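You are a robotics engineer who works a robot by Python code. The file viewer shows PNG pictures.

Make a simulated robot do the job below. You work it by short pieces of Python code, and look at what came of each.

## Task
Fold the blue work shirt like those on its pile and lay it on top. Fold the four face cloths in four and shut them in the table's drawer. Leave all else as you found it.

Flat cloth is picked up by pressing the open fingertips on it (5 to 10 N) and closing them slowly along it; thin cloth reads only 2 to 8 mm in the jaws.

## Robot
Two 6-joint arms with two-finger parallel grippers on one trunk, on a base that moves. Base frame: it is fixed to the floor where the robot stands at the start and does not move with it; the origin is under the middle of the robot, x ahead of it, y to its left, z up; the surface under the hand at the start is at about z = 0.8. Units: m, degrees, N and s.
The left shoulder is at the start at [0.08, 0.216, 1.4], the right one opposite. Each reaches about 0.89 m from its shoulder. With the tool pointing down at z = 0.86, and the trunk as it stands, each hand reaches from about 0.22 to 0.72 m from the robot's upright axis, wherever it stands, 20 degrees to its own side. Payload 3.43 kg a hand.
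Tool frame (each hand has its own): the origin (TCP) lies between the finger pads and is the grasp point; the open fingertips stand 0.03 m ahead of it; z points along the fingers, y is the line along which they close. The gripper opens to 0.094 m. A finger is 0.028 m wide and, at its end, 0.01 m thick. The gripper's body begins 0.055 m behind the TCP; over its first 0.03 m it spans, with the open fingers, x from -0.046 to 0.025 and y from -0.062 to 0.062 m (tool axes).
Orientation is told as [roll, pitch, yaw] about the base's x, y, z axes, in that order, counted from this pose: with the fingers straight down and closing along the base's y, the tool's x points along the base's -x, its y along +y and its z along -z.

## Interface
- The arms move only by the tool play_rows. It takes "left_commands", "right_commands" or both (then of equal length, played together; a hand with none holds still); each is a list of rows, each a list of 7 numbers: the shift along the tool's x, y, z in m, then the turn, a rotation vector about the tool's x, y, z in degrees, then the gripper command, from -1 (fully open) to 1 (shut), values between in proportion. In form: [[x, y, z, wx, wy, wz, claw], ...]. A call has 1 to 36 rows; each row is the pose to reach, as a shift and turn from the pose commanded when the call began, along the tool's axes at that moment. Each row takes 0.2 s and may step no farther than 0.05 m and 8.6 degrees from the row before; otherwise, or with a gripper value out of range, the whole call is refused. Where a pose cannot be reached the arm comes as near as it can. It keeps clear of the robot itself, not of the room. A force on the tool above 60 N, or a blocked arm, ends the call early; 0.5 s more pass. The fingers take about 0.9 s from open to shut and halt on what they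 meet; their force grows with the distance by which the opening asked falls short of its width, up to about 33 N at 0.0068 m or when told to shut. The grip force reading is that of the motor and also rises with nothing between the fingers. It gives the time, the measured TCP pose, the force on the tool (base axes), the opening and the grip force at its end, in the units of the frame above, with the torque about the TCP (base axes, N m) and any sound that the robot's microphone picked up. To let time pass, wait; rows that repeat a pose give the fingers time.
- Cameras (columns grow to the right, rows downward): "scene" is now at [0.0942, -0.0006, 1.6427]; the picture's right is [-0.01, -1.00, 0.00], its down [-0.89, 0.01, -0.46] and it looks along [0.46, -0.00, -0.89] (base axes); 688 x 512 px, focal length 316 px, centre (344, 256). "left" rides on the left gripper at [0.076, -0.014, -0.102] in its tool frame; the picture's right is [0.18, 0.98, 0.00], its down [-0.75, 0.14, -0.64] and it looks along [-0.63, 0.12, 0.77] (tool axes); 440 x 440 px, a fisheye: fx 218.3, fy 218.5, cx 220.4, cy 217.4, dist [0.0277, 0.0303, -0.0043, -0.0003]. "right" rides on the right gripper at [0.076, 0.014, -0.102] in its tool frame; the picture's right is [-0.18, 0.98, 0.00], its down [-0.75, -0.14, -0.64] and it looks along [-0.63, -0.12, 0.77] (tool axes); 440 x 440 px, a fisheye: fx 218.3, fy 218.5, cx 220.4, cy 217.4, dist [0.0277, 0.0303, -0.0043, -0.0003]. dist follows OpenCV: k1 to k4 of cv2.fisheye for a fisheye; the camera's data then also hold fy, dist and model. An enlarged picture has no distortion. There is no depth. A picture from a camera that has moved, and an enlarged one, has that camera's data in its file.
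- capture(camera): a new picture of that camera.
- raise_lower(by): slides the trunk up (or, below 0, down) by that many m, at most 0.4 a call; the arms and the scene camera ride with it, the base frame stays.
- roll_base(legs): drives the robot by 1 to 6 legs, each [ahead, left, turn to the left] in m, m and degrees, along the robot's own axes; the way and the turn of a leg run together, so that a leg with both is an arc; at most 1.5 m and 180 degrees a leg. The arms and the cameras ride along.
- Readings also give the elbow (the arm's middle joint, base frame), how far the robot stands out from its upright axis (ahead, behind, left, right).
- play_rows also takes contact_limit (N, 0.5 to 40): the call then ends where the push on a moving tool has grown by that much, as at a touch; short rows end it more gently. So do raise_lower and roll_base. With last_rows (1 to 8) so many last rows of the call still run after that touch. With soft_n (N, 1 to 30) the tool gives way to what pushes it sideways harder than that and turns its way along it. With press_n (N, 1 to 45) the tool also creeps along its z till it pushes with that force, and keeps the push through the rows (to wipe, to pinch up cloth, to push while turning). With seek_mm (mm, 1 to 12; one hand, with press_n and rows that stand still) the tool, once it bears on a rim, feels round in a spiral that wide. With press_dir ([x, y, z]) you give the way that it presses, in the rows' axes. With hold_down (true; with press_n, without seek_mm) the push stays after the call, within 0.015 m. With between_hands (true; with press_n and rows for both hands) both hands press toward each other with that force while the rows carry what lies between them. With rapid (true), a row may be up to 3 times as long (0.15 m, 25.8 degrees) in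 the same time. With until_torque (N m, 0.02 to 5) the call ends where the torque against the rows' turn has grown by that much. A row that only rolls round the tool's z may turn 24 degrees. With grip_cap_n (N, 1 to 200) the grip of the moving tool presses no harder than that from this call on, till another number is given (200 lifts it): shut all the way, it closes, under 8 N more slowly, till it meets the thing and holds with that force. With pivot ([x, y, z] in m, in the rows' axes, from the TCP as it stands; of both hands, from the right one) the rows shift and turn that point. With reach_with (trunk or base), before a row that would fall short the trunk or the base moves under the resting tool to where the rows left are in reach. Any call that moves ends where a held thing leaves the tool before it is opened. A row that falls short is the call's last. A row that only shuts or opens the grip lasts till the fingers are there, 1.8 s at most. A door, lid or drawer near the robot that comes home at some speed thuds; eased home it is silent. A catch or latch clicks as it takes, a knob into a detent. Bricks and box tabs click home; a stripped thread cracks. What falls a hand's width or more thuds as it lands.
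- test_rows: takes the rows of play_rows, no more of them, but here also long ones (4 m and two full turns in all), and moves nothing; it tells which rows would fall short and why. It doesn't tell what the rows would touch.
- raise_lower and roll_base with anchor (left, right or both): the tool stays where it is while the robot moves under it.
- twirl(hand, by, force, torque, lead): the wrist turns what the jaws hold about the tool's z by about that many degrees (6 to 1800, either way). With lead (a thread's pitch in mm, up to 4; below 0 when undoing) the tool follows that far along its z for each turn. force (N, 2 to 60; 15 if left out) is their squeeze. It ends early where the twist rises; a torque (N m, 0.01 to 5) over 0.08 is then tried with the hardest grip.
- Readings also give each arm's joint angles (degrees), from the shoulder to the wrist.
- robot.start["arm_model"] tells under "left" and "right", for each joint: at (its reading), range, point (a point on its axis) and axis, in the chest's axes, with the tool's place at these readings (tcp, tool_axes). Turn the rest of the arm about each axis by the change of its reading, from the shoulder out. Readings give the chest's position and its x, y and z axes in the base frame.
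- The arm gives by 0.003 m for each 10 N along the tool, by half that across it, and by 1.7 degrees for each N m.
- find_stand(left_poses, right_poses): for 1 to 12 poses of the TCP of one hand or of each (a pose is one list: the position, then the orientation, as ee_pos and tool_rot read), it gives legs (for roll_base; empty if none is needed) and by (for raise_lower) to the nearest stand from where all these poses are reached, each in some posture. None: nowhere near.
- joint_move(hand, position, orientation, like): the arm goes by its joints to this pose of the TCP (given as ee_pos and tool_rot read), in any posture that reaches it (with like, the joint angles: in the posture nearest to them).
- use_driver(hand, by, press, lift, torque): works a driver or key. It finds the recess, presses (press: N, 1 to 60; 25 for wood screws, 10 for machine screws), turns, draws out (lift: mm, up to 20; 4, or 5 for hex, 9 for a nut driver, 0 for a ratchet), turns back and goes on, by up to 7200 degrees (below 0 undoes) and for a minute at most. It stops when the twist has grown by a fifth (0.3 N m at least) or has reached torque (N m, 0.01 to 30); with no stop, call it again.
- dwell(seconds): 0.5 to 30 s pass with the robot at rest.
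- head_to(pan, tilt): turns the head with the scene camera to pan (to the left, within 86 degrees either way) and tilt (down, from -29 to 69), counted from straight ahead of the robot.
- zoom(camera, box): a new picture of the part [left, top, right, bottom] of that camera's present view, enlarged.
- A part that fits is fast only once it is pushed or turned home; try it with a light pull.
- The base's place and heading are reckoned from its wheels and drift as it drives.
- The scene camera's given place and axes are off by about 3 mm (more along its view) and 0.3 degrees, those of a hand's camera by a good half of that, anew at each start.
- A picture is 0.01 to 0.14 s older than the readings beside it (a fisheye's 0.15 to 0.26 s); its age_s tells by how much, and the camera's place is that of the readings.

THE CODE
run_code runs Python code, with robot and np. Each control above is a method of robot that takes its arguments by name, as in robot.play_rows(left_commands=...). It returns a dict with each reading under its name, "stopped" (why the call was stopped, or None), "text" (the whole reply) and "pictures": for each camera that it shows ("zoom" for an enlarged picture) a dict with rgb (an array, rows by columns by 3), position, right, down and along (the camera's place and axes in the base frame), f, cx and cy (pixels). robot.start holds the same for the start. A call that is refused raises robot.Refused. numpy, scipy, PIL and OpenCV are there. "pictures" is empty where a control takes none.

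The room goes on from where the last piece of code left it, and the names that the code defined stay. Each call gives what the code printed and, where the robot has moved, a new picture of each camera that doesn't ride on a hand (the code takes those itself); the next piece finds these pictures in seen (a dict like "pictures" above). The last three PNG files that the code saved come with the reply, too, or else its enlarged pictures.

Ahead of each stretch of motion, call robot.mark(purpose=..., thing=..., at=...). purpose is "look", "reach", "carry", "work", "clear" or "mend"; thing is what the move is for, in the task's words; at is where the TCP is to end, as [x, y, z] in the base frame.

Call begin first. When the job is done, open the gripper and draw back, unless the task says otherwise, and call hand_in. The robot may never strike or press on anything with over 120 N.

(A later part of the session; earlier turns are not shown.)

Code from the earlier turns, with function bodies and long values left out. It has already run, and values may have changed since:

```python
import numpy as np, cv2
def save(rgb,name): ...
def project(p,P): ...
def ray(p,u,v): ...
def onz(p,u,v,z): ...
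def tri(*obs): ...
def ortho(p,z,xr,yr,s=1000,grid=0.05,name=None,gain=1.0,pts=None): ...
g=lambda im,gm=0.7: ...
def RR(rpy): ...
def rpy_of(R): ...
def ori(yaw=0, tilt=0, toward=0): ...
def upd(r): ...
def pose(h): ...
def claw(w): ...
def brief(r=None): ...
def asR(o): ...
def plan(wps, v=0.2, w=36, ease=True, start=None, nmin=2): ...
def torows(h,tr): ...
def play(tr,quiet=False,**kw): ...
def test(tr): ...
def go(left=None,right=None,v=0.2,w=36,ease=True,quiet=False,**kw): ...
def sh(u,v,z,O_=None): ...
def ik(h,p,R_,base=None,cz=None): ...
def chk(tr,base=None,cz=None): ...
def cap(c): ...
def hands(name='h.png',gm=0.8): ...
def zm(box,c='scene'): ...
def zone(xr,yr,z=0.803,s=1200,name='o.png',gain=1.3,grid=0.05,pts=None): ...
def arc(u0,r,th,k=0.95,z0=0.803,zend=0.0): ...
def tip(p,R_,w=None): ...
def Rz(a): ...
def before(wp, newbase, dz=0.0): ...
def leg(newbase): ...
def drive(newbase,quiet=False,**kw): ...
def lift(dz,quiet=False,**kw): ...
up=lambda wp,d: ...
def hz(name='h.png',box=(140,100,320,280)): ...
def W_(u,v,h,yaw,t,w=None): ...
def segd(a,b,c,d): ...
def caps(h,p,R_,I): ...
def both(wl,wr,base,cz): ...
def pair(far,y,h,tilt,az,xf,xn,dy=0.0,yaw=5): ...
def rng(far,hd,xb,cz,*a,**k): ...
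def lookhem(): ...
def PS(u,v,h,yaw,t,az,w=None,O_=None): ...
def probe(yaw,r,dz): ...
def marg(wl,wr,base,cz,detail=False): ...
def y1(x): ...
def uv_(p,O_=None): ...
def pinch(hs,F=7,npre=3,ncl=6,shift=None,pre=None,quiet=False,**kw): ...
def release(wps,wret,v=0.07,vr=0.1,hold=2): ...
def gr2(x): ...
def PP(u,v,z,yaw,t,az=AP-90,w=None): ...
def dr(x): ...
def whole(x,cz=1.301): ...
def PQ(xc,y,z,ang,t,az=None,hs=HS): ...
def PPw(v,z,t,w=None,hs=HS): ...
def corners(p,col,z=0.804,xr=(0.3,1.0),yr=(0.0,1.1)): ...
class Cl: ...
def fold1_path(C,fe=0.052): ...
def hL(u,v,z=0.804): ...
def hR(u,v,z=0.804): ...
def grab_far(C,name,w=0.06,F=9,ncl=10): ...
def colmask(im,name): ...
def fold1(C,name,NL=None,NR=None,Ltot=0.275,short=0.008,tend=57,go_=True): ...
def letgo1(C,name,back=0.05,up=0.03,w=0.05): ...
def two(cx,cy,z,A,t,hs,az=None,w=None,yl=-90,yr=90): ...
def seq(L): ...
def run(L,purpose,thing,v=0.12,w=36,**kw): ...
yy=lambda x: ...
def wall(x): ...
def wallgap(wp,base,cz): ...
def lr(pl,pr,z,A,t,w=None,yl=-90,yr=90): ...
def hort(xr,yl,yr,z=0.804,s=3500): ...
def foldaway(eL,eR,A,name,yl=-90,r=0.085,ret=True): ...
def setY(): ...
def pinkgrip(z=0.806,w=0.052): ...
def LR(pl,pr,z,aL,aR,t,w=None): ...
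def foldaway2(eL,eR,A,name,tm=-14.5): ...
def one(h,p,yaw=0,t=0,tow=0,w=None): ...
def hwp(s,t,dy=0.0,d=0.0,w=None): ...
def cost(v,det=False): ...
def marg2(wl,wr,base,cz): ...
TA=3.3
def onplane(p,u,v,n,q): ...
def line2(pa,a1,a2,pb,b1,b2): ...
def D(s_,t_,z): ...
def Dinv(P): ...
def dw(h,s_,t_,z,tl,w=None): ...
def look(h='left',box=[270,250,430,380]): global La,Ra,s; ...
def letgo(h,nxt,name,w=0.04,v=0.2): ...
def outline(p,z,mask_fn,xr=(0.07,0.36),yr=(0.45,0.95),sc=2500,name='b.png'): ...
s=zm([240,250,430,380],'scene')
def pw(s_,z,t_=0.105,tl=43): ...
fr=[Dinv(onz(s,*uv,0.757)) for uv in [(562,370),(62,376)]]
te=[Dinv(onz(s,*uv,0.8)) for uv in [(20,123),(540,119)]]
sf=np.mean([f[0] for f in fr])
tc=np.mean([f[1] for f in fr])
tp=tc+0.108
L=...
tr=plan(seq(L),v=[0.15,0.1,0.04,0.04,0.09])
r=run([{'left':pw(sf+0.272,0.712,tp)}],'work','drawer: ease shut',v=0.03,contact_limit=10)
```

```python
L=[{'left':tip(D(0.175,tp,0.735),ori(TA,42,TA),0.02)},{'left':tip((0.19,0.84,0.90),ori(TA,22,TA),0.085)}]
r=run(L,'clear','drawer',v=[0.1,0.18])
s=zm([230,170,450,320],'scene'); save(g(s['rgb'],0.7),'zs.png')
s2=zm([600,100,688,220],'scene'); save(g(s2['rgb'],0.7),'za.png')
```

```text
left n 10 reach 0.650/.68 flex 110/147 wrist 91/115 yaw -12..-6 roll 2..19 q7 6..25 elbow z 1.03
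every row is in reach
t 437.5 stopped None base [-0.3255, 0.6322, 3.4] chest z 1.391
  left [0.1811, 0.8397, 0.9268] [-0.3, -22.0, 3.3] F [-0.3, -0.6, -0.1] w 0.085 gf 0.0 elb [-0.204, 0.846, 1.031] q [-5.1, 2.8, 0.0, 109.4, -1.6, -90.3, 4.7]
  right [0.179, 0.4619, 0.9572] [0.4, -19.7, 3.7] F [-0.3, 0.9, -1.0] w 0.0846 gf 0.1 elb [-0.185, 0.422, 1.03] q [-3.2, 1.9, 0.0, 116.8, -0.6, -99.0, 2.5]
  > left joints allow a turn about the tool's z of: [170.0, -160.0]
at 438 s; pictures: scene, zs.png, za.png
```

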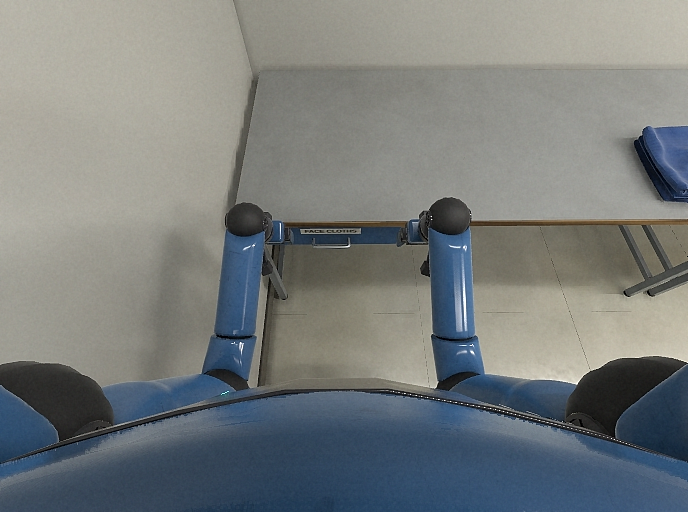

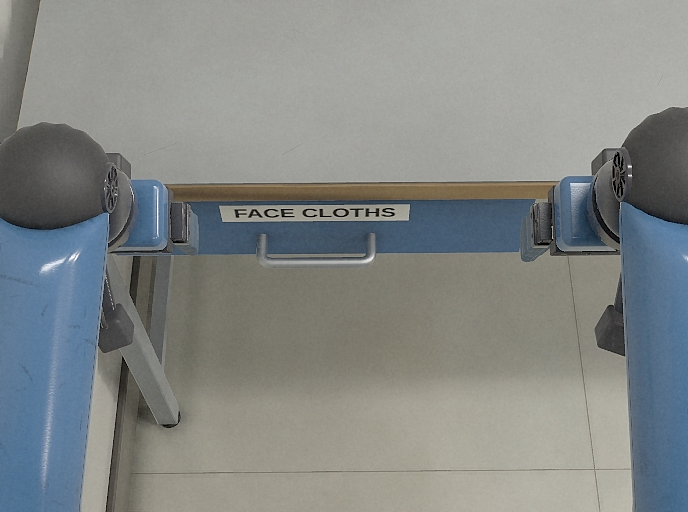

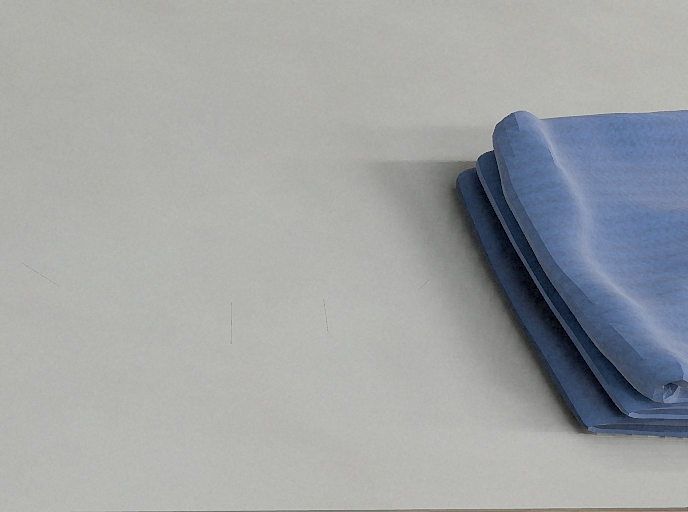

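```python
print('bar',Dinv(onz(s,315,261,0.683)),'edge',Dinv(onz(s,315,183,0.8)))
robot.mark(purpose='look',thing='blue work shirt on its pile',at=list(map(float,pose('right')[0])))
r=upd(robot.head_to(pan=-45,tilt=42))
p=cap('scene'); uv=project(p,np.array([[x,y,0.82] for x in (0.36,0.82) for y in (-0.72,-0.22)])); print(uv)
q=zm([max(0,uv[:,0].min()),max(0,uv[:,1].min()-10),min(688,uv[:,0].max()),min(512,uv[:,1].max())],'scene'); save(g(q['rgb'],0.7),'za.png')
```

```text
bar [0.207 0.001 0.683] edge [ 0.231 -0.003  0.8  ]
[[462.49747872 205.37153845]
 [393.23004007 250.19963718]
 [391.55623485 171.93737589]
 [322.43649545 203.95488036]]
at 439 s; pictures: scene, za.png
```

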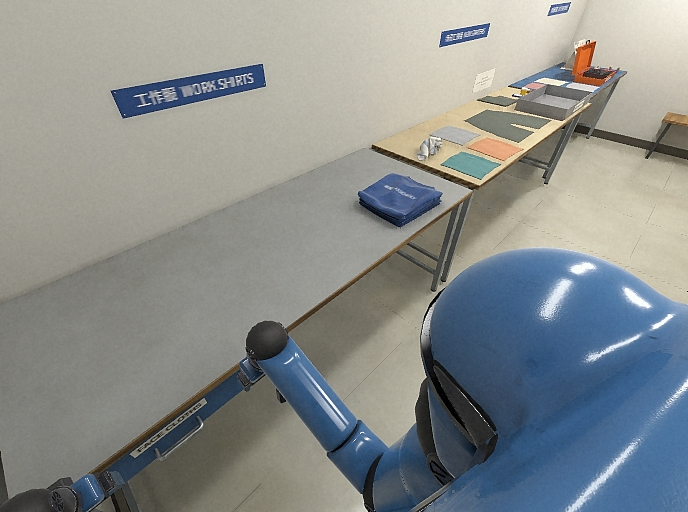

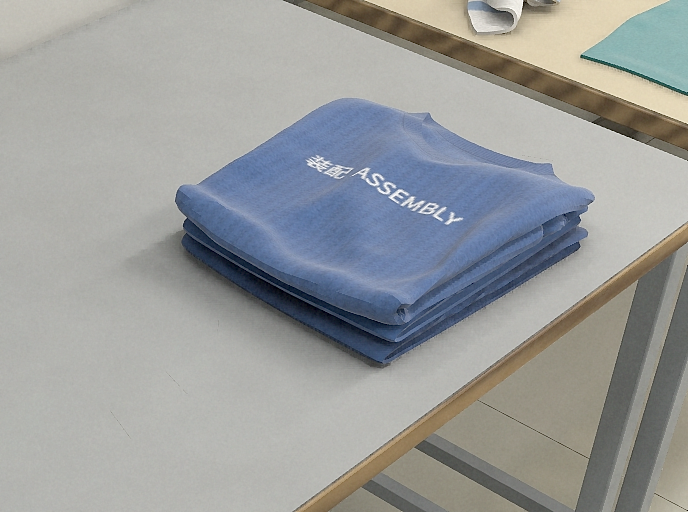

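Request:
hand_in()

```text
Handed in.
```

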